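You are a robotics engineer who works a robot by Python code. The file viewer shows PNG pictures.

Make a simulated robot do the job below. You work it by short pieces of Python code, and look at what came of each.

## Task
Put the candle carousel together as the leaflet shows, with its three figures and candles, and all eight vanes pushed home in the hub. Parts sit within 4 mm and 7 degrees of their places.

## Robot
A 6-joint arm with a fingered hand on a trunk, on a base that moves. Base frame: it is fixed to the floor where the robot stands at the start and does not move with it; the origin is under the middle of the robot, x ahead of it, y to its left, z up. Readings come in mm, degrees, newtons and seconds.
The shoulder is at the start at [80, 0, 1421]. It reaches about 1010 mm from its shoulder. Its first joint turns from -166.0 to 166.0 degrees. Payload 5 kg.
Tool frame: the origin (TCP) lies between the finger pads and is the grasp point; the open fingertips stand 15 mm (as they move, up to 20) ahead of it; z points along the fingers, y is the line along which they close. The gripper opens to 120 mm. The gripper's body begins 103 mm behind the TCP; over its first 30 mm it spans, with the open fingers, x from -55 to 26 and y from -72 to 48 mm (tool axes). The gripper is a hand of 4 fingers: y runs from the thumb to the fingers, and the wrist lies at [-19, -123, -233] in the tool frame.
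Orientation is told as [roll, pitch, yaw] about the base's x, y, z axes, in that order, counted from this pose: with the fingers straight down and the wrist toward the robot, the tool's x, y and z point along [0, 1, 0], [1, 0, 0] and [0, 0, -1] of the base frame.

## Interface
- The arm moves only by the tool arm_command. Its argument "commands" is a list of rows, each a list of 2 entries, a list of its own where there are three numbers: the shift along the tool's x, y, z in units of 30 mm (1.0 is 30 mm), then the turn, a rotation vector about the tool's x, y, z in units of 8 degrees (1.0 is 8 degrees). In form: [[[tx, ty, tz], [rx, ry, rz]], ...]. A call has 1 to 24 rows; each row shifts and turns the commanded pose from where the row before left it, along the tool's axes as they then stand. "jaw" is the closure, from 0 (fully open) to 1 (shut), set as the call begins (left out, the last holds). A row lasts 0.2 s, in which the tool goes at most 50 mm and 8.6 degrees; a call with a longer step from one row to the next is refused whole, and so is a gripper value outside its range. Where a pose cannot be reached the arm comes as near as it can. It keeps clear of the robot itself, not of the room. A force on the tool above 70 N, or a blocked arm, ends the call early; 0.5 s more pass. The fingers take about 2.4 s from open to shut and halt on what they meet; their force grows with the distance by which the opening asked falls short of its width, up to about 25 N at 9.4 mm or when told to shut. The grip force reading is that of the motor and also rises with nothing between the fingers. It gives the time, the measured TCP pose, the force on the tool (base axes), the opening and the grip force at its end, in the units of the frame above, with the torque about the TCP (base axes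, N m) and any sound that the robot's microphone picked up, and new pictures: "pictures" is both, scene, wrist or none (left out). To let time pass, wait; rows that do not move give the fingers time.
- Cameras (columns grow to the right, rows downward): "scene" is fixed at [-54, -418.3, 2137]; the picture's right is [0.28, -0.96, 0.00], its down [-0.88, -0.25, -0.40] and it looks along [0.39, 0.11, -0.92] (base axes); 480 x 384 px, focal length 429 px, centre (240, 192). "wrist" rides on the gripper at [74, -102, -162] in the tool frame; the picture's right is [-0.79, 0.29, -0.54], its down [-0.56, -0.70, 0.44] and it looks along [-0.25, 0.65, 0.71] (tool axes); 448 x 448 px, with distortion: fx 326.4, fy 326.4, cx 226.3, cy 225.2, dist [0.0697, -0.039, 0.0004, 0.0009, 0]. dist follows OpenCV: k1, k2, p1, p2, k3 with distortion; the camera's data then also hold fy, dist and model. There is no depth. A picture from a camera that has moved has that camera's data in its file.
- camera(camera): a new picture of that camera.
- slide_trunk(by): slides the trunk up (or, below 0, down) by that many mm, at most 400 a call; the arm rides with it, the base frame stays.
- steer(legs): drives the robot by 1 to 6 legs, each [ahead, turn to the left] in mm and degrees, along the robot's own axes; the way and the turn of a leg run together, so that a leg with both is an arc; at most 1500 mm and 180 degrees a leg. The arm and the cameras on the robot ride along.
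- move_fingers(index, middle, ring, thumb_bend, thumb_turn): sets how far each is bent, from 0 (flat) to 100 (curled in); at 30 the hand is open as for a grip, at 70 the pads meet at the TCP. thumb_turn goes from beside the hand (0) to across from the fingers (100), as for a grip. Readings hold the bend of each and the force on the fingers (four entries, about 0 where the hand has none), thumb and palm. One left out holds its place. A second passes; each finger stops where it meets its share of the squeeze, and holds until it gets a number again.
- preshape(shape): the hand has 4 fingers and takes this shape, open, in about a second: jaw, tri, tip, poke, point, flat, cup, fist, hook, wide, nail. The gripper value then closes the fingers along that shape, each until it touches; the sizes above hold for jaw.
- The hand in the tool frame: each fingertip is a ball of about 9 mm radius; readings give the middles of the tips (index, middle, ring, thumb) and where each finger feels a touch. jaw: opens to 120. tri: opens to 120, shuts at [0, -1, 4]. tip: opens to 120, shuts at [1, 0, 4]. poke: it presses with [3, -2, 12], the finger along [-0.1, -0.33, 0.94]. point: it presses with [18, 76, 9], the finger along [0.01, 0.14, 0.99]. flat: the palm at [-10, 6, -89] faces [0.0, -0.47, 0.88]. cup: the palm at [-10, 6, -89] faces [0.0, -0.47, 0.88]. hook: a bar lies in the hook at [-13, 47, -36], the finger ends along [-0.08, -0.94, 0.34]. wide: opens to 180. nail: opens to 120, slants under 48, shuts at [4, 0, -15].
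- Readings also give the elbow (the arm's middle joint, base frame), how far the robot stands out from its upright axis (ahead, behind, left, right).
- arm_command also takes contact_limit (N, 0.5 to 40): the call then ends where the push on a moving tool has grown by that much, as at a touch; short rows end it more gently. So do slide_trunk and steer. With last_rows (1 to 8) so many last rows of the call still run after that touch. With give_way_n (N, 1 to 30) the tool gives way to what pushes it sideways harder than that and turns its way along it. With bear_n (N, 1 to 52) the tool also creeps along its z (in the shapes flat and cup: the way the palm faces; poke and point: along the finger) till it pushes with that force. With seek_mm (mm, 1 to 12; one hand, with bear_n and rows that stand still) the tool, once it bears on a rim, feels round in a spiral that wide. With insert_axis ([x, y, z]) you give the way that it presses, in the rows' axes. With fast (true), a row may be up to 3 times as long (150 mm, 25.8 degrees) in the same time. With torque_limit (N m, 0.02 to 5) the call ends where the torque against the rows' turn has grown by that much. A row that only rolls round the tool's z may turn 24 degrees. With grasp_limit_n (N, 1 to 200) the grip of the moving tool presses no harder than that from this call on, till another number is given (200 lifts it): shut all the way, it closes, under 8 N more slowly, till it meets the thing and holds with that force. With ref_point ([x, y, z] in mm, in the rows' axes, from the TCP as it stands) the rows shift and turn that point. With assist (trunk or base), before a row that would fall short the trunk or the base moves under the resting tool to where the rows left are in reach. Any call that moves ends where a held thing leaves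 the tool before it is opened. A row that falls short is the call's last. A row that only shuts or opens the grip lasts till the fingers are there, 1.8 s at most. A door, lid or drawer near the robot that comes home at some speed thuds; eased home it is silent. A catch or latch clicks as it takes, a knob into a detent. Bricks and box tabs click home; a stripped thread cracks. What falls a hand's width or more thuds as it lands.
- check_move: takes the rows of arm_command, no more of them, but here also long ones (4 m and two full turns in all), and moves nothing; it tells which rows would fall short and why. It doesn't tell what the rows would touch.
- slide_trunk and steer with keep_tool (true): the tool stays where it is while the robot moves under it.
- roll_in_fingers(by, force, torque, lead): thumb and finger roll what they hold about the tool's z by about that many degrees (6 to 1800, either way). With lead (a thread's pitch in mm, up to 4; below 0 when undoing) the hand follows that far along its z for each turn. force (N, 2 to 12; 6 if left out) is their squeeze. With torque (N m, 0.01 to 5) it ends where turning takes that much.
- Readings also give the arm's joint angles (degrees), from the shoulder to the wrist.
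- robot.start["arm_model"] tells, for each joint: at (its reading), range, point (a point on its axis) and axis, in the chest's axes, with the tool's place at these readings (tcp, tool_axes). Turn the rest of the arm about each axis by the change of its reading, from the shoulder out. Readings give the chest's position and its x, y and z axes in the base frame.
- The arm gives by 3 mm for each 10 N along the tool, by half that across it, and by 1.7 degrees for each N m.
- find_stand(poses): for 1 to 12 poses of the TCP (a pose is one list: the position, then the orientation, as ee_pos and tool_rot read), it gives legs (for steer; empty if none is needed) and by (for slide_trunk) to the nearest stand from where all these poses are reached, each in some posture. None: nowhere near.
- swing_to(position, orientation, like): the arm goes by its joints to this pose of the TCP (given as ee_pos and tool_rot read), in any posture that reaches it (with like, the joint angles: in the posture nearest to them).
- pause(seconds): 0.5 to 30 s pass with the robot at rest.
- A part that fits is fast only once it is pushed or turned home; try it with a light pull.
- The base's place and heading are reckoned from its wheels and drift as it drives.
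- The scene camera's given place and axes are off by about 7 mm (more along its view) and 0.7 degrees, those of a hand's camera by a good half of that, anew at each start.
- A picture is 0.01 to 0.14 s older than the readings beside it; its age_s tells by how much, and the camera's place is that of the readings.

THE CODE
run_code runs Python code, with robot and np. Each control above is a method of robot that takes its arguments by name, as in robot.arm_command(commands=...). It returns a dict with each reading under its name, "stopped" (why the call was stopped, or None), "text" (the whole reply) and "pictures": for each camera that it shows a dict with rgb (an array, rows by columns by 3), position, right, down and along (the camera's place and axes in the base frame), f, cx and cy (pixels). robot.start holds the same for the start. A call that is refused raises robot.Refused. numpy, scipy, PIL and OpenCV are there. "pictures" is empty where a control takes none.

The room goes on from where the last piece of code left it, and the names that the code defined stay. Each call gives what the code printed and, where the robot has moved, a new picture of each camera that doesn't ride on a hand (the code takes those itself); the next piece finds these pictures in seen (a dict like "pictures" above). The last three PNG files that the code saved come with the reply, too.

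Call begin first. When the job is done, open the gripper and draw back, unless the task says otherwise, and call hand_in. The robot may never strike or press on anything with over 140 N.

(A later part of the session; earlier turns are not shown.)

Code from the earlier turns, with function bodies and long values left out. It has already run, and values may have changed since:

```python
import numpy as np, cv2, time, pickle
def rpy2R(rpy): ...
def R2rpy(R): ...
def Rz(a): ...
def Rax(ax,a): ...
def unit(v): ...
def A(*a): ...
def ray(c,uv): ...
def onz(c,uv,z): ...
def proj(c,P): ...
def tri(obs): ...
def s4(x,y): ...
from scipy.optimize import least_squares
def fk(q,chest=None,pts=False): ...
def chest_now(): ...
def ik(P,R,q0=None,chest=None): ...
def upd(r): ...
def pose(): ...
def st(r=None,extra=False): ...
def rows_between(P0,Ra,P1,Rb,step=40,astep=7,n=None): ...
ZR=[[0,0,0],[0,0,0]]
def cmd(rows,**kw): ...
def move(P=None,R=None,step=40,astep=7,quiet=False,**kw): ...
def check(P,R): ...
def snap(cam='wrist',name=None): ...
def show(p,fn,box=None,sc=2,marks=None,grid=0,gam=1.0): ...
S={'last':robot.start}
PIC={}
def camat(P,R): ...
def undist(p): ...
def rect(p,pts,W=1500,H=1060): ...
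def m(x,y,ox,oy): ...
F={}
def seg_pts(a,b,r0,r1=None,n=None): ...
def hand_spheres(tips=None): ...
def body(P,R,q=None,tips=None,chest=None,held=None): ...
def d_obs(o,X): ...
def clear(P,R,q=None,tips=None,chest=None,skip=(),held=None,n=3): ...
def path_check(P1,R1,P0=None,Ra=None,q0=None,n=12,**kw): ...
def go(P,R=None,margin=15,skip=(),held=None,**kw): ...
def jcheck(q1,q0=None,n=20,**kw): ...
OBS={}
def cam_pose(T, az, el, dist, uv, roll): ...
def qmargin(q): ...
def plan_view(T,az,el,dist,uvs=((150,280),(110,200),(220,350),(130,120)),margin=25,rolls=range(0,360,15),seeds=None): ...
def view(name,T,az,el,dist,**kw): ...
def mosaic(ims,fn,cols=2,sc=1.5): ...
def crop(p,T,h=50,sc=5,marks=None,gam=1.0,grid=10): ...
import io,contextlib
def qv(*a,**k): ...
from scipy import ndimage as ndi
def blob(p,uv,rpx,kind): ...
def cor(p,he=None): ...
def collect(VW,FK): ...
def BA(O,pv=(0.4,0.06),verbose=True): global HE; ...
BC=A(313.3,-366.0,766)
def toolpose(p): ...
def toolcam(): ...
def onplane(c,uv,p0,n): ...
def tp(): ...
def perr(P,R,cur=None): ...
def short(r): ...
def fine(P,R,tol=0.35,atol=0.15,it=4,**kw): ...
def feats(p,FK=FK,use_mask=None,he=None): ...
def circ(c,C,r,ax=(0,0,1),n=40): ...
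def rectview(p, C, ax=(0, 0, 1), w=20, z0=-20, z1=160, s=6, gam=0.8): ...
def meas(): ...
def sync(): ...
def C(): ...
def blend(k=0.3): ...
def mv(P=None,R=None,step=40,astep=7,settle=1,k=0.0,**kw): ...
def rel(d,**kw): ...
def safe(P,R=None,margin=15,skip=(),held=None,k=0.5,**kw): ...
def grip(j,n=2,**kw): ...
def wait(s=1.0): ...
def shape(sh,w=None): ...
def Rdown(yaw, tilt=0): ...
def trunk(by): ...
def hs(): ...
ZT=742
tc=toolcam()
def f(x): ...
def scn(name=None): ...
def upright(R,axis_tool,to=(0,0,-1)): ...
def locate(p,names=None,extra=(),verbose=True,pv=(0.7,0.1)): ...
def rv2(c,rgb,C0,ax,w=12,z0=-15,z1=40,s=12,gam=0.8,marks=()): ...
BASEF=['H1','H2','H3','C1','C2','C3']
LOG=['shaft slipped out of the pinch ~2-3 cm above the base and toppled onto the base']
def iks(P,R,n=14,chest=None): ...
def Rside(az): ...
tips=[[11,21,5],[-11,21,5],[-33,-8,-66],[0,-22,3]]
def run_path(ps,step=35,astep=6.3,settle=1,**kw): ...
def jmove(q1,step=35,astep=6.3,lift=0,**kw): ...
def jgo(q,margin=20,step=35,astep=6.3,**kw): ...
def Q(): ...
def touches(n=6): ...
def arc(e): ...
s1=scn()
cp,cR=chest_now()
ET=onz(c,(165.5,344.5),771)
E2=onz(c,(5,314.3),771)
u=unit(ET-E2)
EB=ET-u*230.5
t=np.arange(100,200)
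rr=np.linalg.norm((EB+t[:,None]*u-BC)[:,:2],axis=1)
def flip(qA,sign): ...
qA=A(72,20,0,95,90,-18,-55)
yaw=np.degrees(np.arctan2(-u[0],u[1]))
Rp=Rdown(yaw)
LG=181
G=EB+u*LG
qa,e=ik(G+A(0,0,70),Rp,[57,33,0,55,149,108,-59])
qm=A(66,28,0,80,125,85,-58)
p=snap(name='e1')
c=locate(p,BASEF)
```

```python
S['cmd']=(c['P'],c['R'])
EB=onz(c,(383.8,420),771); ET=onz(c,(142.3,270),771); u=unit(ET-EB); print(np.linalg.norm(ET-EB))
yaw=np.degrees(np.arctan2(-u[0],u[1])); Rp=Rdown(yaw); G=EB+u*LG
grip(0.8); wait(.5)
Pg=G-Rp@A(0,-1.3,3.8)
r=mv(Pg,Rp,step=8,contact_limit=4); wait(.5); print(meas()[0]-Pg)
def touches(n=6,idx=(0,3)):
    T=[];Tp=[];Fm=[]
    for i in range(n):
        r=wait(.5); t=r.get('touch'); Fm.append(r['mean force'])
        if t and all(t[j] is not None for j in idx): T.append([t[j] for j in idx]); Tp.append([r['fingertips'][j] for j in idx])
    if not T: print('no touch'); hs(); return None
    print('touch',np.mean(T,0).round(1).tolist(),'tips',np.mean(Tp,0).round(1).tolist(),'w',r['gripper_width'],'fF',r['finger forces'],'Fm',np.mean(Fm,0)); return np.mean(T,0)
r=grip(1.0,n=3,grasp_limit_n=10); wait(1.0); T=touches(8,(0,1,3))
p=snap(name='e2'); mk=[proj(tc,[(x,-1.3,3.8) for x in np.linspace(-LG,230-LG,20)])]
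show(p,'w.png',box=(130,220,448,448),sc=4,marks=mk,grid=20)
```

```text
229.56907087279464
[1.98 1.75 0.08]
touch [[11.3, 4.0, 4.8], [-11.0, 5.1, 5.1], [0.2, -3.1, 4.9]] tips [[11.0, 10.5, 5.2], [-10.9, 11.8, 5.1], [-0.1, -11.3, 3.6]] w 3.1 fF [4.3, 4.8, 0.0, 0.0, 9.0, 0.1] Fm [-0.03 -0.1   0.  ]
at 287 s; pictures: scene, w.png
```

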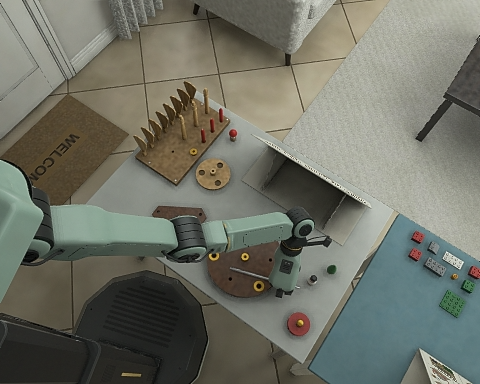

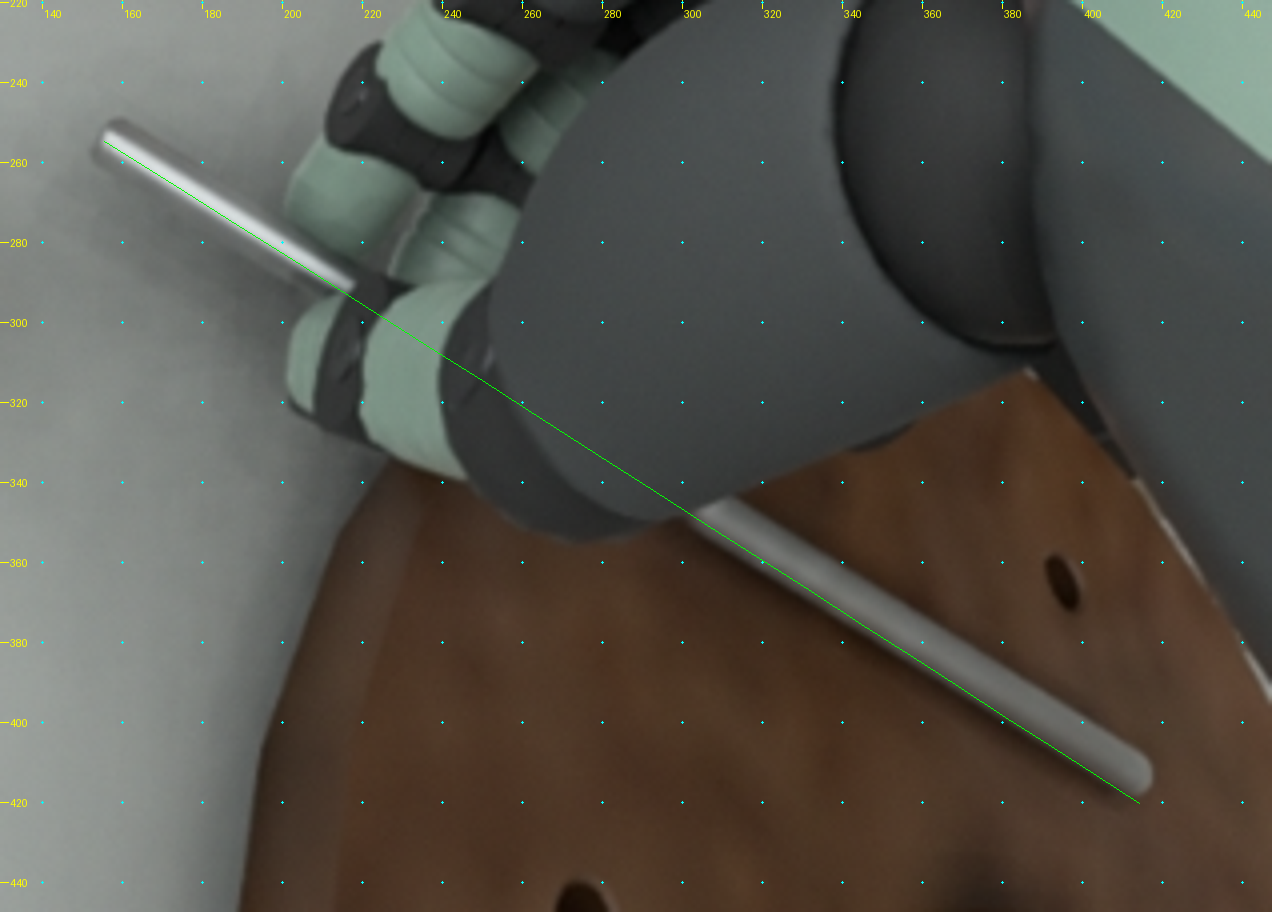

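```python
grip(0.88,n=3); wait(.7); rel((0,0,-1.0)); wait(.5)
r=grip(1.0,n=3,grasp_limit_n=10); wait(1.0); T=touches(6,(0,1,3))
r=grip(1.0,n=3,grasp_limit_n=18); wait(1.0); T=touches(8,(0,1,3))
p=snap(name='e3')
show(p,'w.png',box=(130,220,448,448),sc=3,marks=mk,grid=20)
```

```text
touch [[11.0, 2.9, 3.8], [-11.8, 3.9, 5.0], [-0.1, -4.1, 4.0]] tips [[11.4, 9.7, 4.7], [-11.0, 10.7, 4.9], [-0.4, -10.8, 2.9]] w 2.7 fF [4.2, 5.3, 0.0, 0.0, 9.6, 0.0] Fm [ 0.03  0.06 -0.15]
touch [[9.9, 2.9, 3.9], [-12.2, 4.1, 5.1], [0.2, -4.1, 3.8]] tips [[11.4, 9.7, 4.7], [-11.4, 11.0, 4.9], [-0.4, -10.8, 2.9]] w 2.3 fF [8.1, 8.3, 0.0, 0.1, 16.4, 0.0] Fm [-0.04  0.07 -0.07]
at 302 s; pictures: scene, w.png
```

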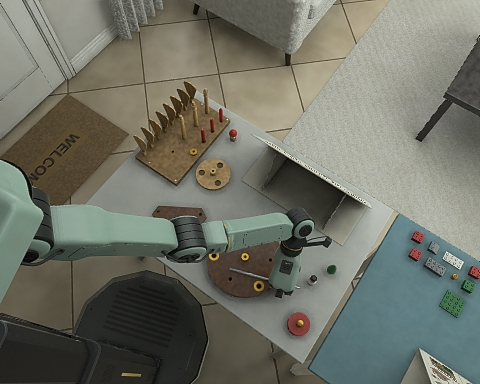

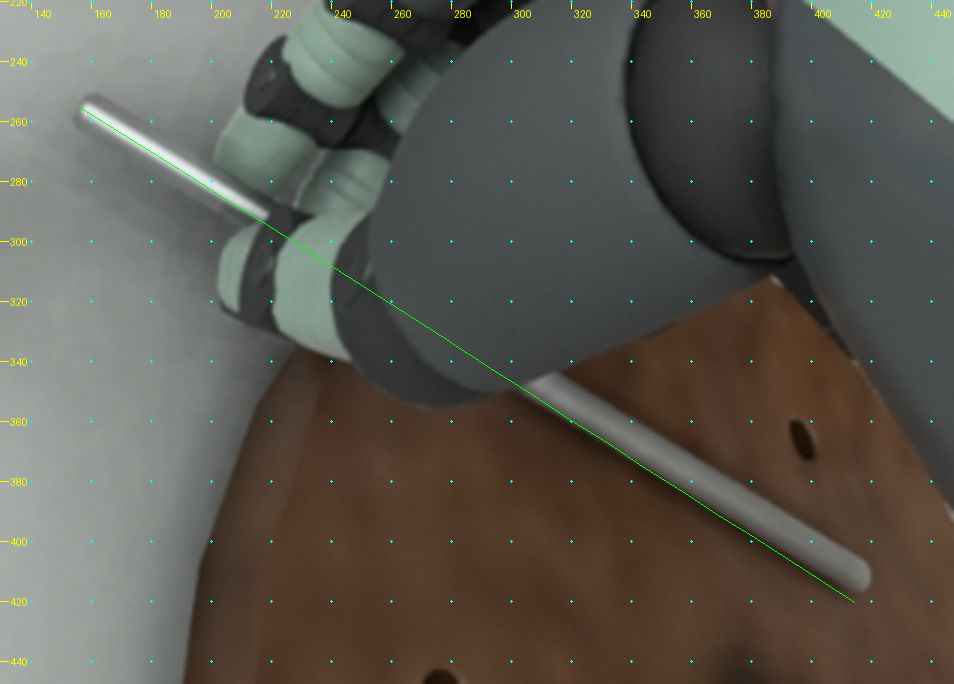

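```python
del OBS['rod']
P0,Rs=C(); piv=A(-182,0,7.7); W0=P0+Rs@piv
def arc(e):
    R=Rs@Rax([0,1,0],e); return W0-R@piv,R
print(arc(12)[0]-P0)
run_path([arc(e) for e in np.linspace(0,12,100)],step=4); T=touches(3,(0,1,3)); p1=snap()
show(p1,'w.png',box=(130,220,448,448),sc=3,marks=mk,grid=20)
```

```text
[ 0.11  5.58 37.67]
touch [[9.7, 3.2, 3.8], [-11.9, 4.2, 3.9], [0.1, -4.3, 4.2]] tips [[11.4, 9.7, 4.7], [-12.0, 9.9, 5.6], [-0.4, -10.8, 2.9]] w 2.3 fF [8.0, 8.4, 0.1, 0.0, 16.6, 0.0] Fm [ 0.01 -0.05 -0.32]
at 305 s; pictures: scene, w.png
```

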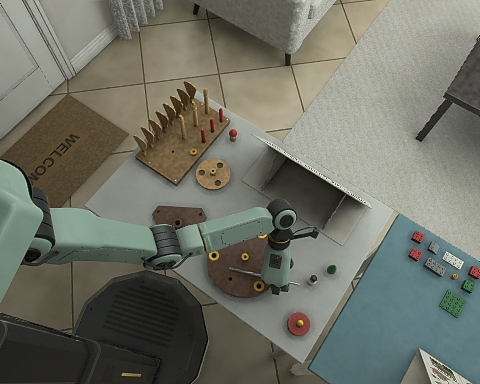

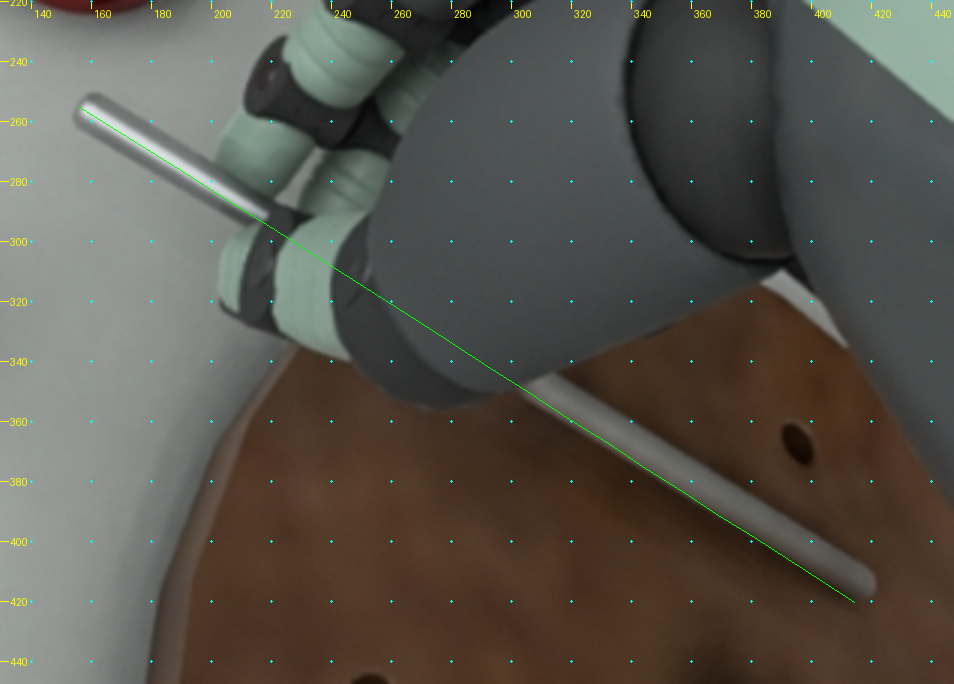

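```python
def arc(e):
    R=Rs@Rax([0,1,0],e); return W0-R@piv+A(0,0,2.5*np.clip((e-45)/45,0,1)),R
run_path([arc(e) for e in np.linspace(12,50,200)],step=6); T=touches(3,(0,1,3)); p1=snap()
ims=[p1]
if T is not None and abs(T[:,2].mean()-4.1)<1.2:
    run_path([arc(e) for e in np.linspace(50,90,200)],step=6); T=touches(3,(0,1,3)); ims.append(snap(name='e5')); st(None,True)
mosaic([show(x,None,box=(130,220,448,448),sc=2.4,marks=mk,grid=20) for x in ims],'w.png',sc=1)
```

```text
touch [[10.0, 2.9, 4.3], [-12.0, 3.9, 3.7], [-1.1, -4.3, 4.1]] tips [[10.6, 8.4, 3.6], [-12.0, 9.9, 5.6], [-0.6, -10.3, 3.3]] w 2.7 fF [9.1, 8.3, 0.1, 0.0, 17.6, 0.0] Fm [ 0.21  0.03 -0.75]
touch [[9.7, 2.3, 4.2], [-11.7, 4.3, 4.0], [-0.9, -3.9, 3.7]] tips [[10.6, 8.4, 3.6], [-12.0, 9.9, 5.6], [-0.6, -10.3, 3.3]] w 2.4 fF [9.0, 8.4, 0.1, 0.1, 17.3, 0.0] Fm [-0.29  0.06 -0.99]
t 317.2 pos [270.3, -321.6, 949.4] rot [90.0, 0.0, 178.7] F [-0.2, -0.2, -1.4] M [-0.04, 0.01, -0.04] w 2.4 ff 17.6 stop: None
   q [16.0, -4.7, 0.0, 83.4, 94.5, 111.9, 12.1] elbow [85.0, -4.2, 1034.8] tips [[10.6, 8.4, 3.6], [-12.0, 9.9, 5.6], [-33.6, -5.5, -77.2], [-0.6, -10.3, 3.3]] fF [9.0, 8.4, 0.1, 0.1, 17.3, 0.0] bend [70.0, 69.0, 100.0, 69.0, 100.0]
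    mean force : [-0.3, 0.2, -1.18]
    touch : [[9.5, 2.1, 4.4], [-11.2, 4.3, 3.6], None, [-1.3, -3.5, 3.4]]
at 317 s; pictures: scene, w.png
```

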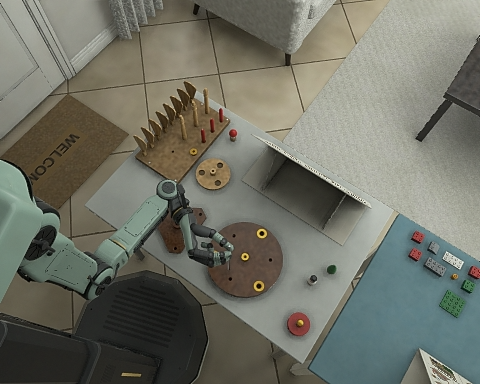

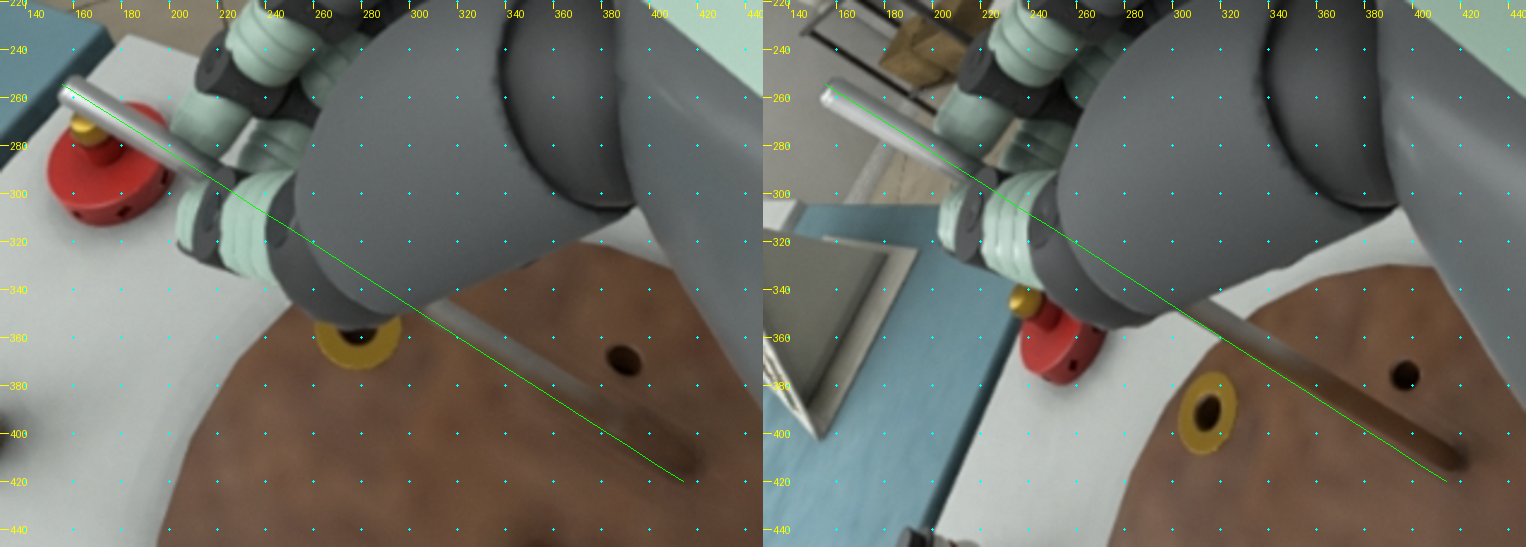

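```python
Gt=A(0,-0.2,4.0)
Et=onplane(tc,(419,410.5),(-182,0,0),(1,0,0)); print(Et)
rel((0,0,24),step=6)
R=upright(Rside(-75),Et-Gt)
B=F['Bc'].copy()
w=path_check(B+A(0,0,6)-R@Et,R); print(w)
mv(B+A(0,0,6)-R@Et,R,step=6,astep=2,k=.5); wait(1); touches(2,(0,1,3))
p=snap(name='e6'); c=locate(p,BASEF)
i1,side=rv2(tc,p['rgb'],Et,Gt-Et,w=16,z0=-25,z1=40,marks=[circ(tc,Et,4,Gt-Et),circ(c,B,4.6)])
Tt=Et+unit(Gt-Et)*230
i2,_=rv2(tc,p['rgb'],Tt,Gt-Et,w=16,z0=-40,z1=25,marks=[circ(tc,Tt,4,Gt-Et)]); print(side)
mosaic([i1,i2,show(p,None,box=(398,388,448,438),sc=12,grid=5,gam=.7)],'w.png',cols=3,sc=.8)
```

```text
[-182.      5.78    0.17]
((135.5, 'tris', 'wrist', 1.0), 0.0, array([19.99, -8.42,  0.  , 90.65, 90.43, 91.97,  9.99]))
touch [[9.8, 3.1, 3.8], [-10.4, 4.4, 3.7], [-0.4, -3.8, 3.8]] tips [[10.6, 8.4, 3.6], [-9.7, 10.0, 5.3], [-0.7, -10.9, 3.3]] w 2.9 fF [8.9, 8.6, 0.1, 0.0, 17.7, 0.0] Fm [ 0.   -0.07 -0.71]
locate [-0.51 -0.94  0.33  0.1  -0.3  -0.06] {'H2': 0.08, 'C3': 1.43} dP [-0.67  0.53  0.59] dR [-0.19  0.21  0.03]
[ 0.04  0.86 -0.51]
at 323 s; pictures: scene, w.png
```

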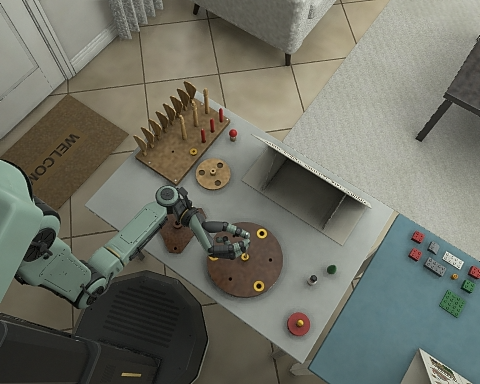

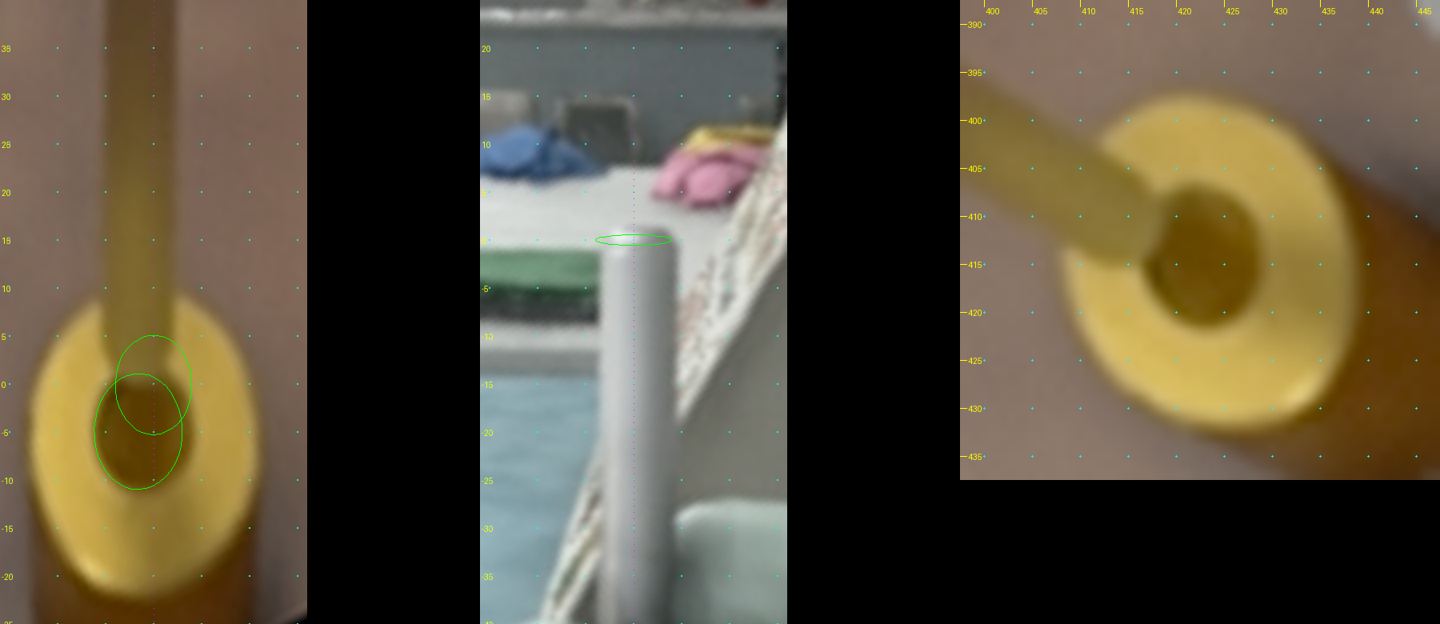

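```python
ax=unit(Gt-Et); uv=proj(tc,Et+side*-1.4+ax*4.0); Et=onplane(tc,uv,(-181.3,0,0),(1,0,0)); print(uv,Et)
c=locate(p,['H2'],extra=[(B,A(422.7,414.1))]); S['cmd']=(c['P'],c['R'])
R=upright(Rside(-75),Et-Gt)
mv(B+A(0,0,2.5)-R@Et,R,step=2,astep=.5); wait(1); touches(1,(0,1,3))
p=snap(name='e7'); c=locate(p,['H2'])
i1,side=rv2(tc,p['rgb'],Et,Gt-Et,w=16,z0=-25,z1=25,s=16,marks=[circ(tc,Et,3.2,Gt-Et)])
mosaic([i1,show(p,None,box=(398,388,448,438),sc=16,grid=5,gam=.7)],'w.png',cols=2,sc=1)
```

```text
[414.68 410.18] [-181.3     5.83    3.09]
locate [-1.25 -0.02  0.63  0.23 -0.08  0.06] {'H2': 0.22, 'x': 0.17} dP [-0.46  0.06  0.28] dR [-0.11  0.11 -0.22]
touch [[10.8, 3.0, 4.0], [-11.3, 2.8, 3.8], [0.0, -5.2, 4.0]] tips [[10.6, 8.4, 3.6], [-10.9, 10.0, 5.4], [0.4, -12.3, 2.5]] w 2.9 fF [8.7, 8.4, 0.0, 0.1, 17.3, 0.1] Fm [-0.19  0.01 -0.94]
locate [-0.61 -0.57  0.53  0.12 -0.1   0.01] {'H2': 0.05} dP [-0.54 -0.3   0.3 ] dR [-0.49  0.07 -0.06]
at 325 s; pictures: scene, w.png
```

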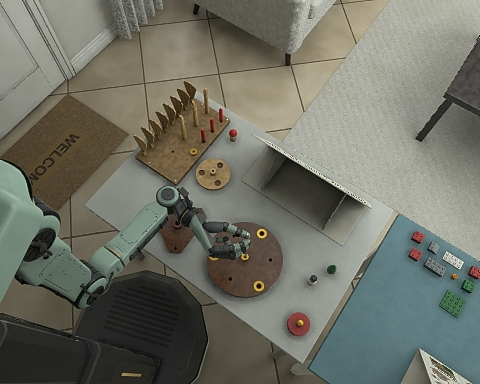

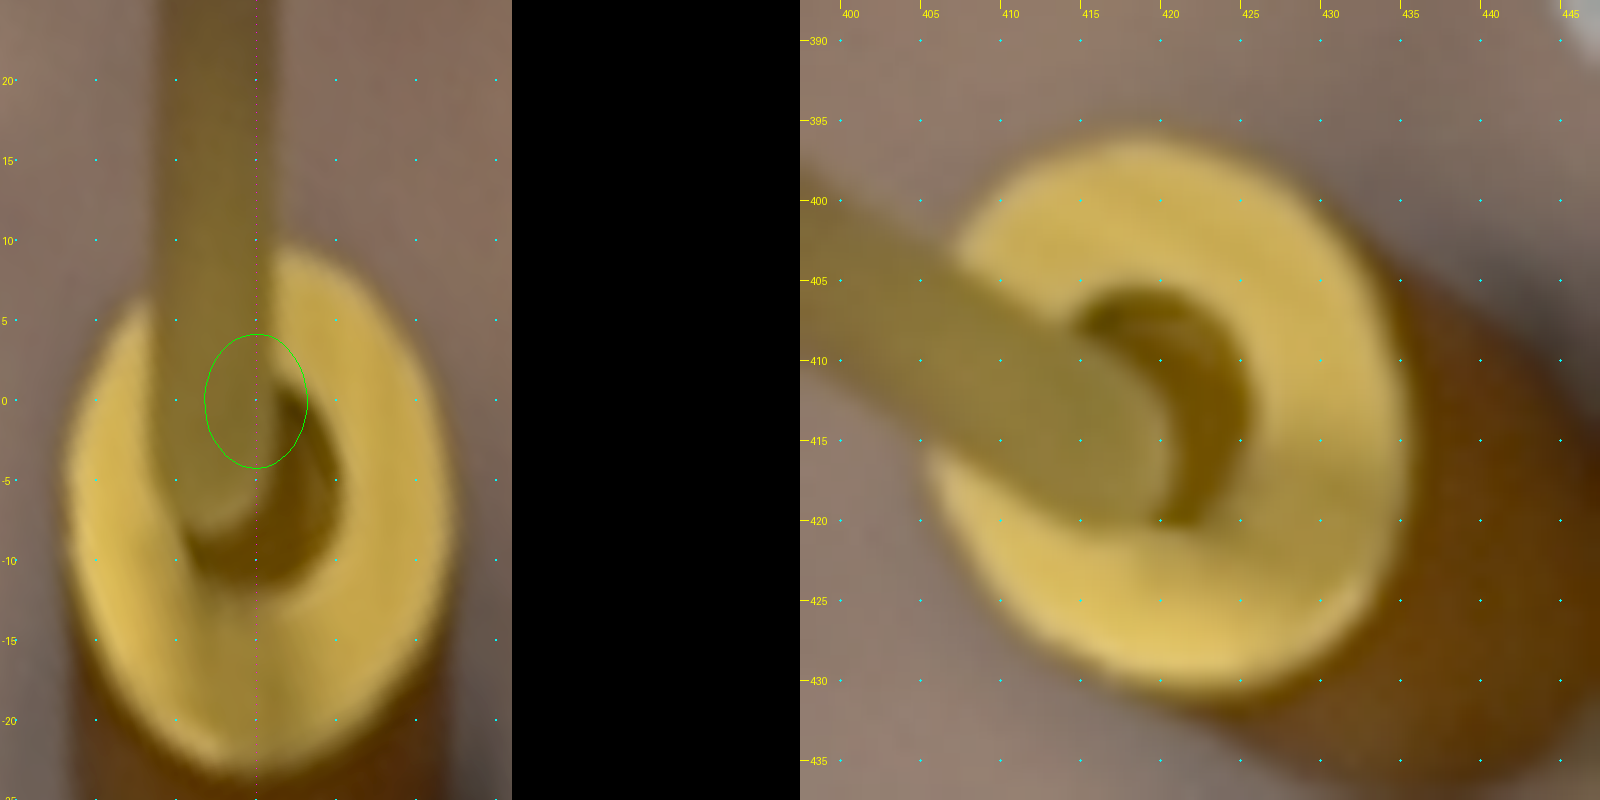

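```python
def rodlat(p,zs=(15,35)):
    ax=unit(Gt-Et); v=tc['position']-Et; side=unit(np.cross(ax,v)); a=np.arange(-14,14,.1); z=np.arange(*zs,1.)
    uv=proj(tc,(Et+a[None,:,None]*side+z[:,None,None]*ax).reshape(-1,3)).reshape(len(z),len(a),2).astype(np.float32)
    im=cv2.remap(p['rgb'],uv[...,0],uv[...,1],cv2.INTER_CUBIC).astype(float).mean(0); s=im[:,1]-im[:,2]; s=np.clip(s-(s.max()+np.median(np.r_[s[:20],s[-20:]]))/2,0,None)>0
    return a[s].mean()
out=[]
for i in range(8): wait(.5); out.append(rodlat(snap()))
print(np.round(out,2)); out=[]
for i in range(8): cmd([ZR]*2); out.append(rodlat(snap()))
print(np.round(out,2)); out=[]
for i in range(6): rel((0,0,1 if i%2==0 else -1)); out.append(rodlat(snap()))
print(np.round(out,2)); hs()
```

```text
[-2.3  -2.25 -5.05 -5.2  -5.   -3.75 -3.75 -3.85]
[-3.8  -3.85 -3.95 -3.85 -3.95 -3.7  -3.85 -3.85]
[-3.8  -3.8  -3.5  -3.8  -3.7  -3.75]
w 2.9 ff 17.5 tips [10.3, 9.5, 4.1] [-11.0, 9.9, 5.3] [0.4, -12.3, 2.5] fF [8.0, 8.7, 0.0, 0.0, 16.6, 0.1] F [0.2, -1.0, -0.7] M [-0.02, 0.01, -0.01] [('touch', [[10.5, 3.2, 3.6], [-10.5, 2.5, 3.9], None, [0.3, -5.6, 4.1]])]
at 336 s; pictures: scene
```

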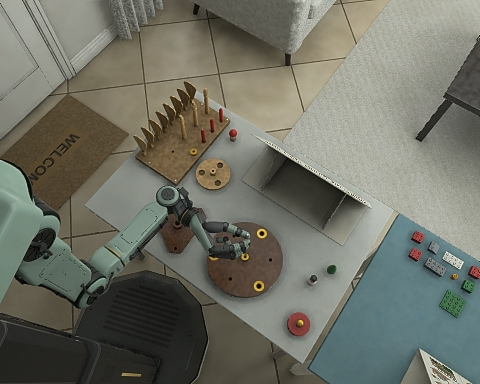

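```python
lib10 = r'''
def fitring(c,rgb,C0,r,chan,sign,w=2.5,excl=None,ax=(0,0,1),it=3,fixr=False):
    # circle of radius ~r in the plane through C0; edge where chan falls (sign=-1) or rises (+1) going outward
    ax=unit(ax); e1=unit(np.cross([0.01,1,0.02],ax)); e2=np.cross(ax,e1); C0=np.array(C0,float).copy()
    img=cv2.GaussianBlur((rgb.astype(np.float32)@np.array(chan,np.float32)),(0,0),.6); r0=r
    for k in range(it):
        t=np.radians(np.arange(0,360,5.)); D=np.cos(t)[:,None]*e1+np.sin(t)[:,None]*e2; rr=np.arange(r-w,r+w,.05)
        uv=proj(c,(C0+D[:,None,:]*rr[None,:,None]).reshape(-1,3)).reshape(len(t),len(rr),2).astype(np.float32)
        pr=ndi.map_coordinates(img,[uv[...,1],uv[...,0]],order=3,mode='nearest'); g=sign*np.gradient(ndi.gaussian_filter1d(pr,4,axis=1),axis=1); i=g.argmax(1); s=g.max(1)
        ok=(i>2)&(i<len(rr)-3)&(s>np.percentile(s,70)*.3)&(uv.min((1,2))>1)&(uv.max((1,2))<rgb.shape[0]-2 if rgb.shape[0]==448 else True)
        pts=C0+D*rr[i][:,None]
        if excl is not None: ok&=~excl(proj(c,pts))
        X=np.stack([(pts-C0)@e1,(pts-C0)@e2],1)[ok]
        sol=least_squares(lambda x:np.linalg.norm(X-x[:2],axis=1)-(r0 if fixr else x[2]),[0,0,r],loss='cauchy',f_scale=.25)
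        C0=C0+sol.x[0]*e1+sol.x[1]*e2; r=r0 if fixr else sol.x[2]; w=max(1.5,w*.7)
    return C0,r,int((np.abs(sol.fun)<.4).sum())
def near_line(a,b,d):
    a=np.array(a);b=np.array(b)
    def f(uv):
        t=np.clip((uv-a)@(b-a)/((b-a)@(b-a)),0,1); return np.linalg.norm(uv-a-t[:,None]*(b-a),axis=1)<d
    return f
'''
open('lib10.py','w').write(lib10); exec(lib10)
ax=unit(Gt-Et); Et7=onplane(tc,proj(tc,Et+side*-2.7+ax*-4.2),(-181.3,0,0),(1,0,0)); l7=rodlat(PIC['e7']); print(Et7,l7)
def shaft_err(h):
    p=snap(); Ef=Et7+A(0,(rodlat(p)-l7)/.86/.86,0)
    Rc=C()[1]; up=Rc.T@A(0,0,1)
    Hc,r,n=fitring(tc,p['rgb'],Ef-up*h+(0 if S.get('hoff') is None else S['hoff']),12,(0,1,-.3),-1,w=4,excl=near_line(proj(tc,Ef),proj(tc,Ef+up*60),9),ax=up)
    d=Hc-(Ef-up*h); S['hoff']=d*0; print('foot',Ef,'err(tool)',d,'r',round(r,2),n); return p,Rc@d,Ef,Hc
S['hoff']=A(0,4,-1.5)
p,d,Ef,Hc=shaft_err(2.5)
show(p,'w.png',box=(398,388,448,438),sc=14,grid=5,gam=.7,marks=[circ(tc,Ef,3.2,ax),circ(tc,Hc,12,ax)])
rel(d*A(1,1,0)); wait(.5); p,d,Ef,Hc=shaft_err(2.5)
show(p,'w2.png',box=(398,388,448,438),sc=14,grid=5,gam=.7,marks=[circ(tc,Ef,3.2,ax),circ(tc,Hc,12,ax)])
```

```text
[-181.3     1.89    1.67] -2.350000000000041
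foot [-181.3     0.06    1.67] err(tool) [ 0.03  4.95 -0.32] r 11.84 49
foot [-181.3    -0.68    1.67] err(tool) [ 0.07  1.93 -0.74] r 11.73 58
at 337 s; pictures: scene, w.png, w2.png
```

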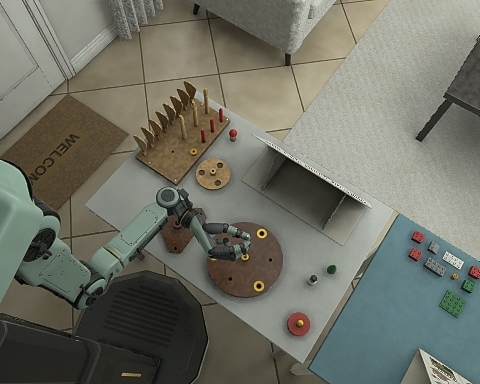

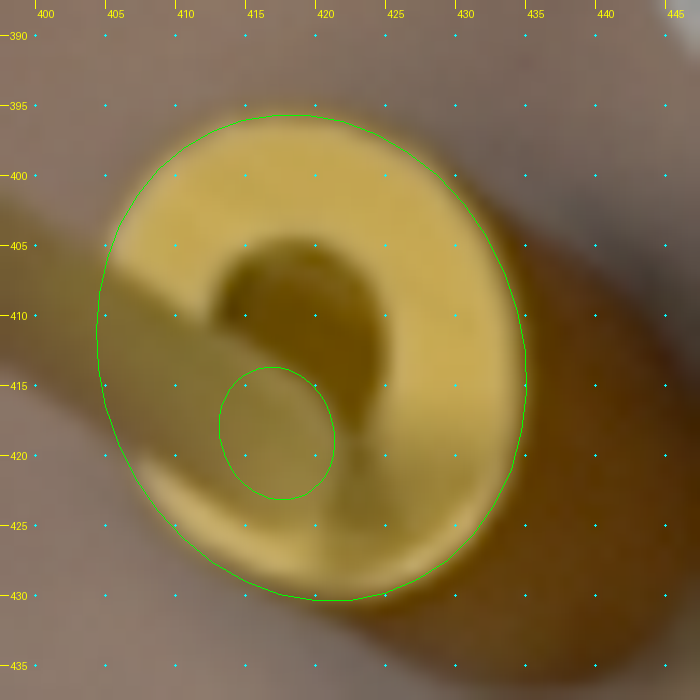

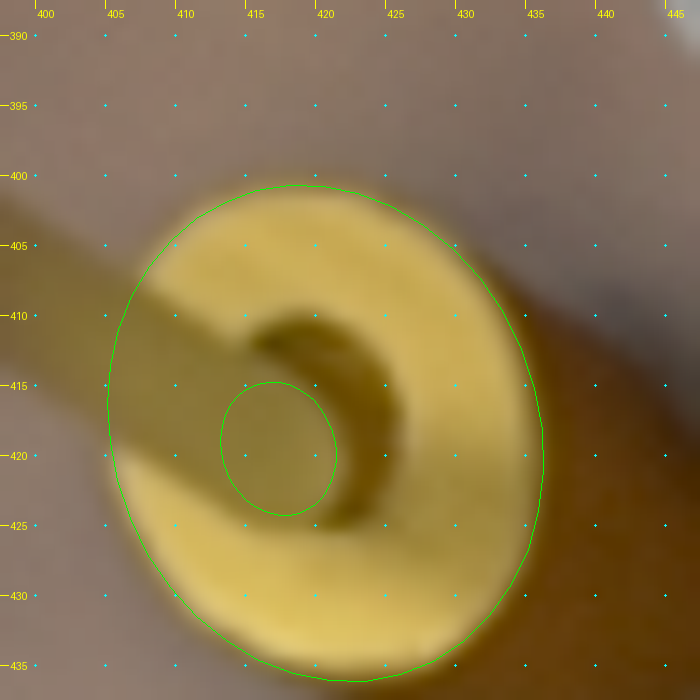

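```python
P,R=C(); W=P+R@Ef+d*A(1,1,0); R=upright(R,Ef-Gt); mv(W-R@Ef,R,step=2,astep=.5); wait(.5)
ok=False
for i in range(6):
    p,d,Ef,Hc=shaft_err(2.5)
    if np.linalg.norm(d[:2])<0.6: ok=True; break
    rel(d*A(1,1,0),settle=2)
if ok:
    z0=C()[0][2]; r=rel((0,0,-10),step=2,contact_limit=2.2); print('went',meas()[0][2]-z0); touches(2,(0,1,3))
p=snap(); show(p,'w.png',box=(390,380,448,438),sc=12,grid=5,gam=.7)
```

```text
foot [-181.3    -1.49    1.67] err(tool) [-0.02  1.74  1.27] r 11.77 52
foot [-181.3    -1.83    1.67] err(tool) [ 0.01 -0.36 -0.41] r 11.77 55
went -11.04242316576756
touch [[11.6, 3.0, 4.0], [-11.0, 3.3, 4.2], [0.4, -4.8, 3.8]] tips [[12.0, 9.2, 3.8], [-11.0, 9.9, 5.3], [0.4, -12.3, 2.5]] w 2.4 fF [8.5, 8.3, 0.2, 0.1, 17.0, 0.1] Fm [ 0.    0.22 -0.97]
at 342 s; pictures: scene, w.png
```

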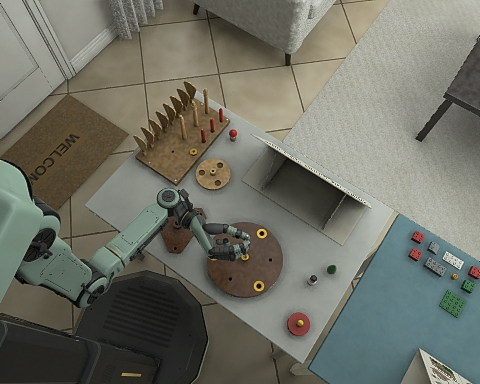

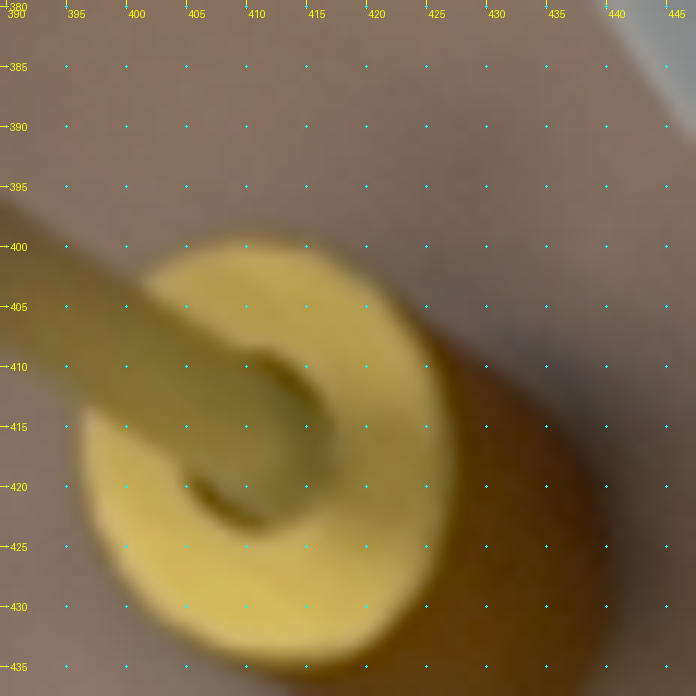

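```python
r=rel((0,0,-36),step=2,contact_limit=4); touches(2,(0,1,3)); P,R=meas(); print('foot',P+R@Ef,'grip',P+R@Gt)
p=snap(); Tt=Ef+unit(Gt-Ef)*230
i2,_=rv2(tc,p['rgb'],Tt,Gt-Ef,w=16,z0=-30,z1=25,marks=[circ(tc,Tt,4,Gt-Ef)]); mosaic([i2,show(p,None,sc=1.5)],'w.png',sc=1)
```

```text
t 346.0 pos [310.3, -361.8, 930.6] rot [90.6, 0.2, -165.2] F [-0.1, -0.4, 1.0] M [0.05, 0.04, 0.02] w 1.8 ff 17.8 stop: stopped in row 15: the force on the tool changed by as much as was asked; the commanded pose now lies on the row's line, as far along as the tool got
    touch : [[12.0, 3.5, 3.9], [-11.1, 3.1, 4.8], None, [-0.4, -4.3, 4.3]]
    stopped in row 15 : the force on the tool changed by as much as was asked; the commanded pose now lies on the row's line, as far along as the tool got
touch [[12.2, 3.0, 4.2], [-11.1, 3.4, 5.1], [0.6, -4.0, 4.2]] tips [[11.8, 10.0, 4.9], [-11.0, 9.9, 5.3], [0.4, -12.3, 2.5]] w 1.8 fF [8.3, 8.1, 0.0, 0.1, 16.5, 0.0] Fm [-0.32  0.18  0.8 ]
foot [ 313.4  -364.83  748.65] grip [ 311.28 -365.91  929.96]
at 347 s; pictures: scene, w.png
```

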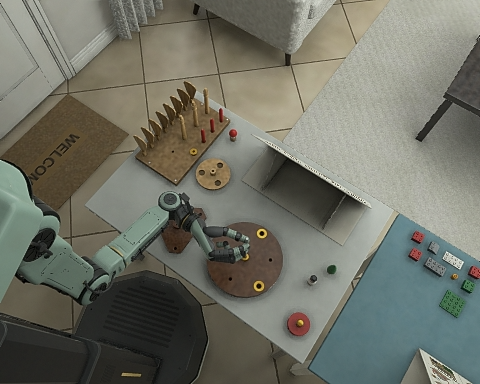

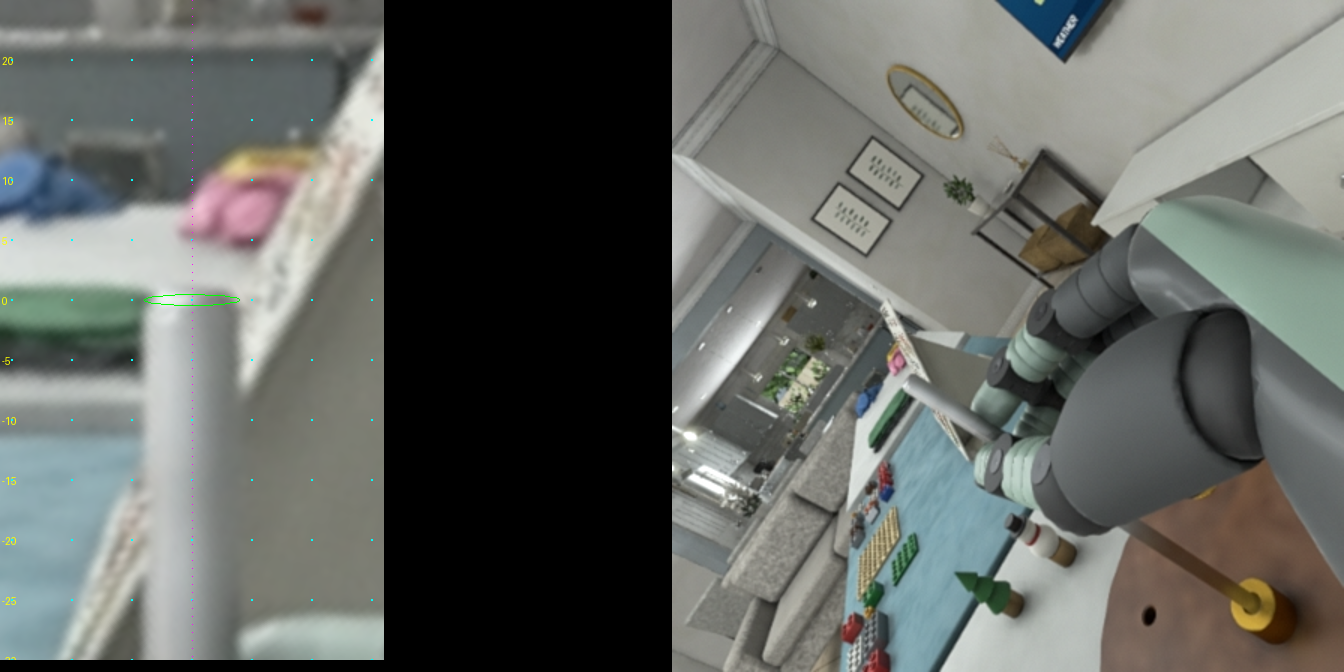

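```python
rel((2,0,0.3),step=1); grip(0.85,n=3); wait(.5); grip(0.65); wait(.5)
P,R=C(); mv(P-R@A(0,0,25),step=8); wait(1); pA=snap(name='f0')
mv(P-R@A(0,0,45)+A(0,0,30),step=10)
OBS['shaft']=('cyl',BC,6,ZT,980)
wait(1); pB=snap(name='f1'); st(None,True)
mosaic([rectview(x,A(B[0],B[1],760),z0=-10,z1=235,s=4,w=20) for x in (pA,pB)],'w.png',sc=1)
```

```text
t 356.1 pos [299.8, -318.0, 960.0] rot [90.6, 0.2, -165.2] F [-0.1, -0.1, -0.3] M [0.02, 0.03, 0.04] w 39.2 ff 0.1 stop: None
   q [12.4, -11.4, 0.0, 91.5, 91.3, 99.6, 10.6] elbow [38.8, 8.6, 1035.0] tips [[12.1, 29.9, 4.9], [-10.5, 30.6, 4.9], [-32.9, -8.5, -65.6], [-0.1, -30.1, 4.3]] fF [0.0, 0.1, 0.0, 0.0, 0.1, 0.1] bend [56.0, 56.0, 95.0, 57.0, 100.0]
    mean force : [0.21, 0.0, -0.2]
at 356 s; pictures: scene, w.png
```

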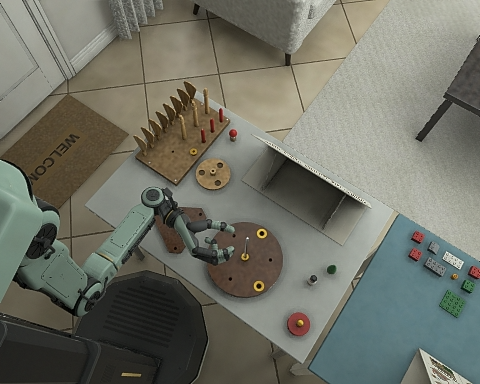

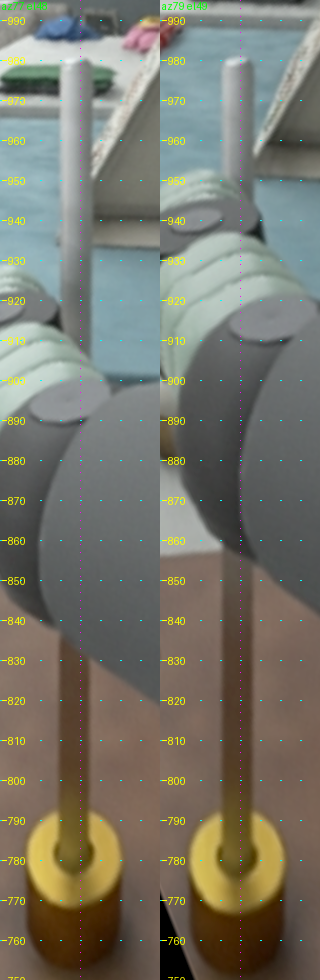

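```python
safe(C()[0]+A(40,60,70),margin=15)
qA=A(15,10,0,100,70,20,10); print(jcheck(qA),fk(qA)[0]); jgo(qA); flip(qA,-1)
D=F['D'].copy()
def fit3(views,C0,r,chan,sign,w=2.5,**kw):
    # centre in 3D from ring fits in several views
    C0=np.array(C0,float)
    for it in range(2):
        obs=[];rs=[]
        for c in views:
            Cc,rr,n=fitring(c,c['rgb'],C0,r,chan,sign,w=w,**kw); obs.append((c,proj(c,Cc))); rs.append((round(rr,2),n))
        C0,e=tri(obs); r=np.mean([x[0] for x in rs])
    print(C0,rs,[list(map(float,x)) for x in e]); return C0,r
with contextlib.redirect_stdout(io.StringIO()):
    VS=[locate(PIC[k],['D','W','sNR','sFR','sFL','sNL','C1','H1']) for k in ['rk1','rk2','h_tip','c2','l1','c0','a_flat']]
print('hole'); fit3(VS,D,4.5,(1,0,0),1,w=2)
print('disc top'); Dc,r=fit3(VS[:1]+VS[3:],A(D[0],D[1],754),57,(1,0,-1),-1,w=5)
ims=[rectview(PIC[k],A(D[0],D[1],740),z0=-25,z1=65,s=6,w=62) for k in ['rk1','h_tip']]
mosaic(ims,'t.png',cols=2,sc=1)
```

```text
(87.5, 'shaft', 'f1', 0.05) [ 714.83 -212.54 1257.08]
t 362.7 pos [753.6, -48.9, 1190.5] rot [90.8, -19.2, -50.5] F [0.7, -0.4, -0.6] M [-0.02, 0.01, 0.04] w 39.3 ff 0.1 stop: None
   q [14.9, 9.9, 0.0, 100.3, 68.9, -20.1, 11.1] elbow [184.9, -27.8, 1049.0] tips [[12.1, 29.9, 4.9], [-10.5, 30.6, 4.9], [-32.9, -8.5, -65.6], [-0.1, -30.1, 4.3]] fF [0.1, 0.0, 0.0, 0.0, 0.0, 0.0] bend [56.0, 56.0, 95.0, 57.0, 100.0]
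hole
[ 583.95 -173.06  775.77] [(np.float64(4.26), 72), (np.float64(4.32), 72), (np.float64(4.14), 72), (np.float64(3.82), 72), (np.float64(3.86), 65), (np.float64(3.77), 72), (np.float64(3.95), 72)] [[0.2, 0.0], [-0.1, -0.1], [-0.2, 0.1], [0.0, 0.1], [-0.0, -0.1], [-0.1, 0.0], [0.1, 0.1]]
disc top
[ 583.79 -172.73  753.54] [(np.float64(61.98), 64), (np.float64(62.22), 65), (np.float64(62.12), 46), (np.float64(62.25), 51), (np.float64(62.17), 68)] [[-0.2, -0.0], [0.0, 0.0], [-0.0, 0.1], [0.1, -0.1], [0.1, -0.0]]
at 363 s; pictures: scene, t.png
```

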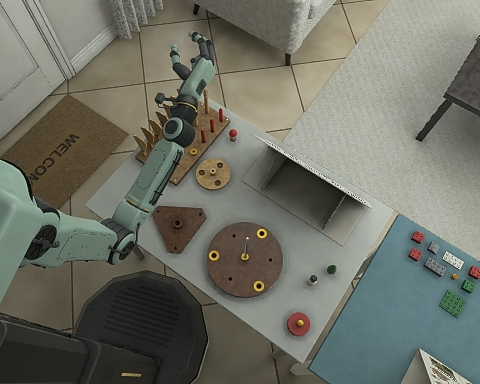

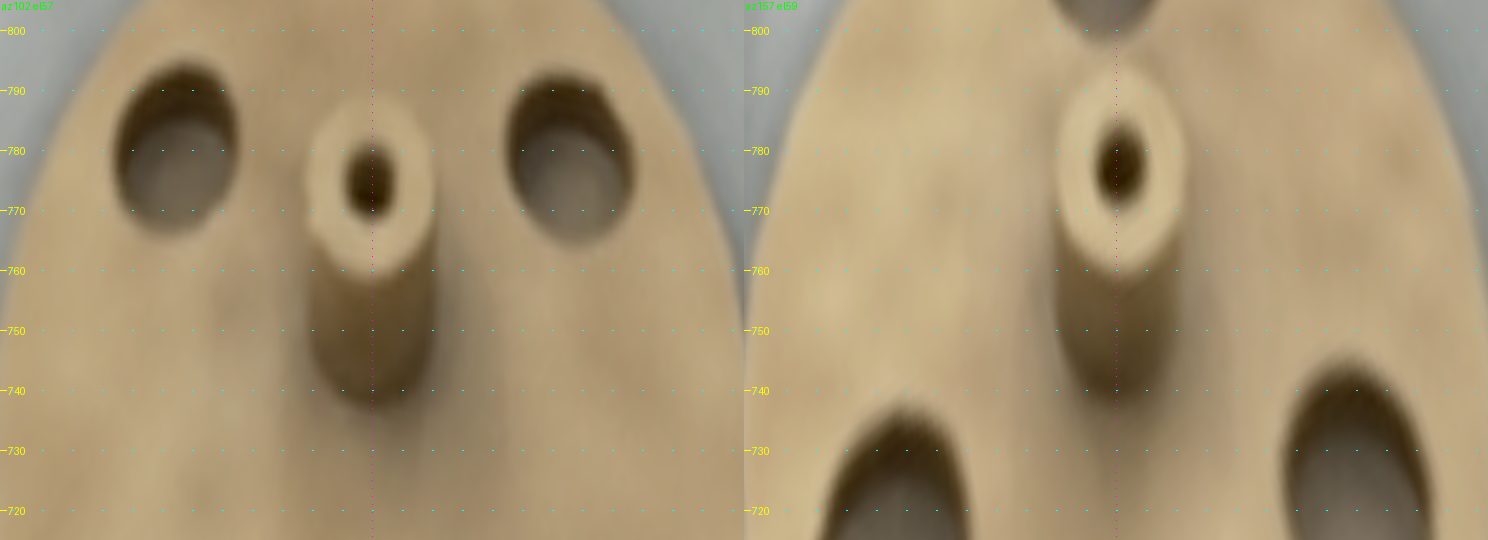

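```python
D=A(583.9,-172.9,775.8); ZT=741.7; OBS['disc']=('cyl',D,62,ZT,753.7); OBS['discs']=('cyl',D,11,ZT,776)
shape('tip',50)
T0=A(0.8,-1.2,4.0); Rp=Rdown(-20,32); G=A(D[0],D[1],768.0); Pg=G-Rp@T0
q,e=ik(Pg,Rp,[20,10,0,80,0,-60,0]); print(q,e,clear(Pg,Rp,q,n=5))
tp_=[[1,19,5],[-11,-4,-60],[-33,-8,-70],[0,-22,3]]
for yw in (-20,-40,-55):
  for z in (1030,810):
    R=Rdown(yw,32); P=A(BC[0],BC[1],z)-R@T0; q2,e=ik(P,R,q); print(yw,z,q2,round(e,1),clear(P,R,q2,tp_,n=3))
qa,e=ik(Pg+A(0,0,90),Rp,q); print(jcheck(qa)); jgo(qa)
safe(Pg+A(0,0,28),Rp,margin=5); safe(Pg+A(0,0,28),Rp,margin=5); wait(.5)
p=snap(name='g0'); c=locate(p,['D','W','sNR','sFR','sFL'])
show(p,'w.png',sc=2.2,marks=[circ(c,D,11),circ(c,A(D[0],D[1],753.6),62)],grid=20)
```

```text
[ 37.94   8.96   0.    72.57  44.19 -57.51 -23.51] 3.696340429733518e-13 [(4.3, 'disc', 'f0'), (13.7, 'discs', 'th'), (16.0, 'table', 'f0'), (69.7, 'rack', 'th'), (72.9, 'strut0', 'palm')]
-20 1030 [  81.26   16.94    0.    105.9    54.5  -115.    -21.92] 6.1 [(42.3, 'shaft', 'f0'), (211.4, 'leaflet', 'f0'), (222.7, 'strut0', 'f0')]
-20 810 [ 81.31  12.55   0.    74.96  47.06 -93.02 -50.12] 0.0 [(5.2, 'shaft', 'f0'), (21.7, 'bearing', 'f0'), (33.3, 'base', 'f0')]
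-40 1030 [  83.06    9.45    0.    117.38   48.71 -106.59   -8.75] 0.0 [(42.3, 'shaft', 'f0'), (220.6, 'leaflet', 'f0'), (232.2, 'strut0', 'f0')]
-40 810 [ 83.07   3.05   0.    87.07  46.73 -81.42 -35.77] 0.0 [(5.2, 'shaft', 'f0'), (21.7, 'bearing', 'f0'), (33.3, 'base', 'f0')]
-55 1030 [ 82.38   3.25   0.   125.35  41.36 -99.04   1.49] 0.0 [(42.3, 'shaft', 'f0'), (230.7, 'leaflet', 'f0'), (241.3, 'bearing', 'f0')]
-55 810 [ 82.39  -3.87   0.    94.72  43.72 -70.76 -23.88] 0.0 [(5.2, 'shaft', 'f0'), (21.7, 'bearing', 'f0'), (33.3, 'base', 'f0')]
(38.7, 'leaflet', 'palm', 0.8)
locate [-0.27  0.12  0.43 -0.02 -0.02 -0.07] {'D': 0.12, 'W': 0.15} dP [ 0.49  0.54 -0.1 ] dR [ 0.04 -0.    0.02]
at 371 s; pictures: scene, w.png
```

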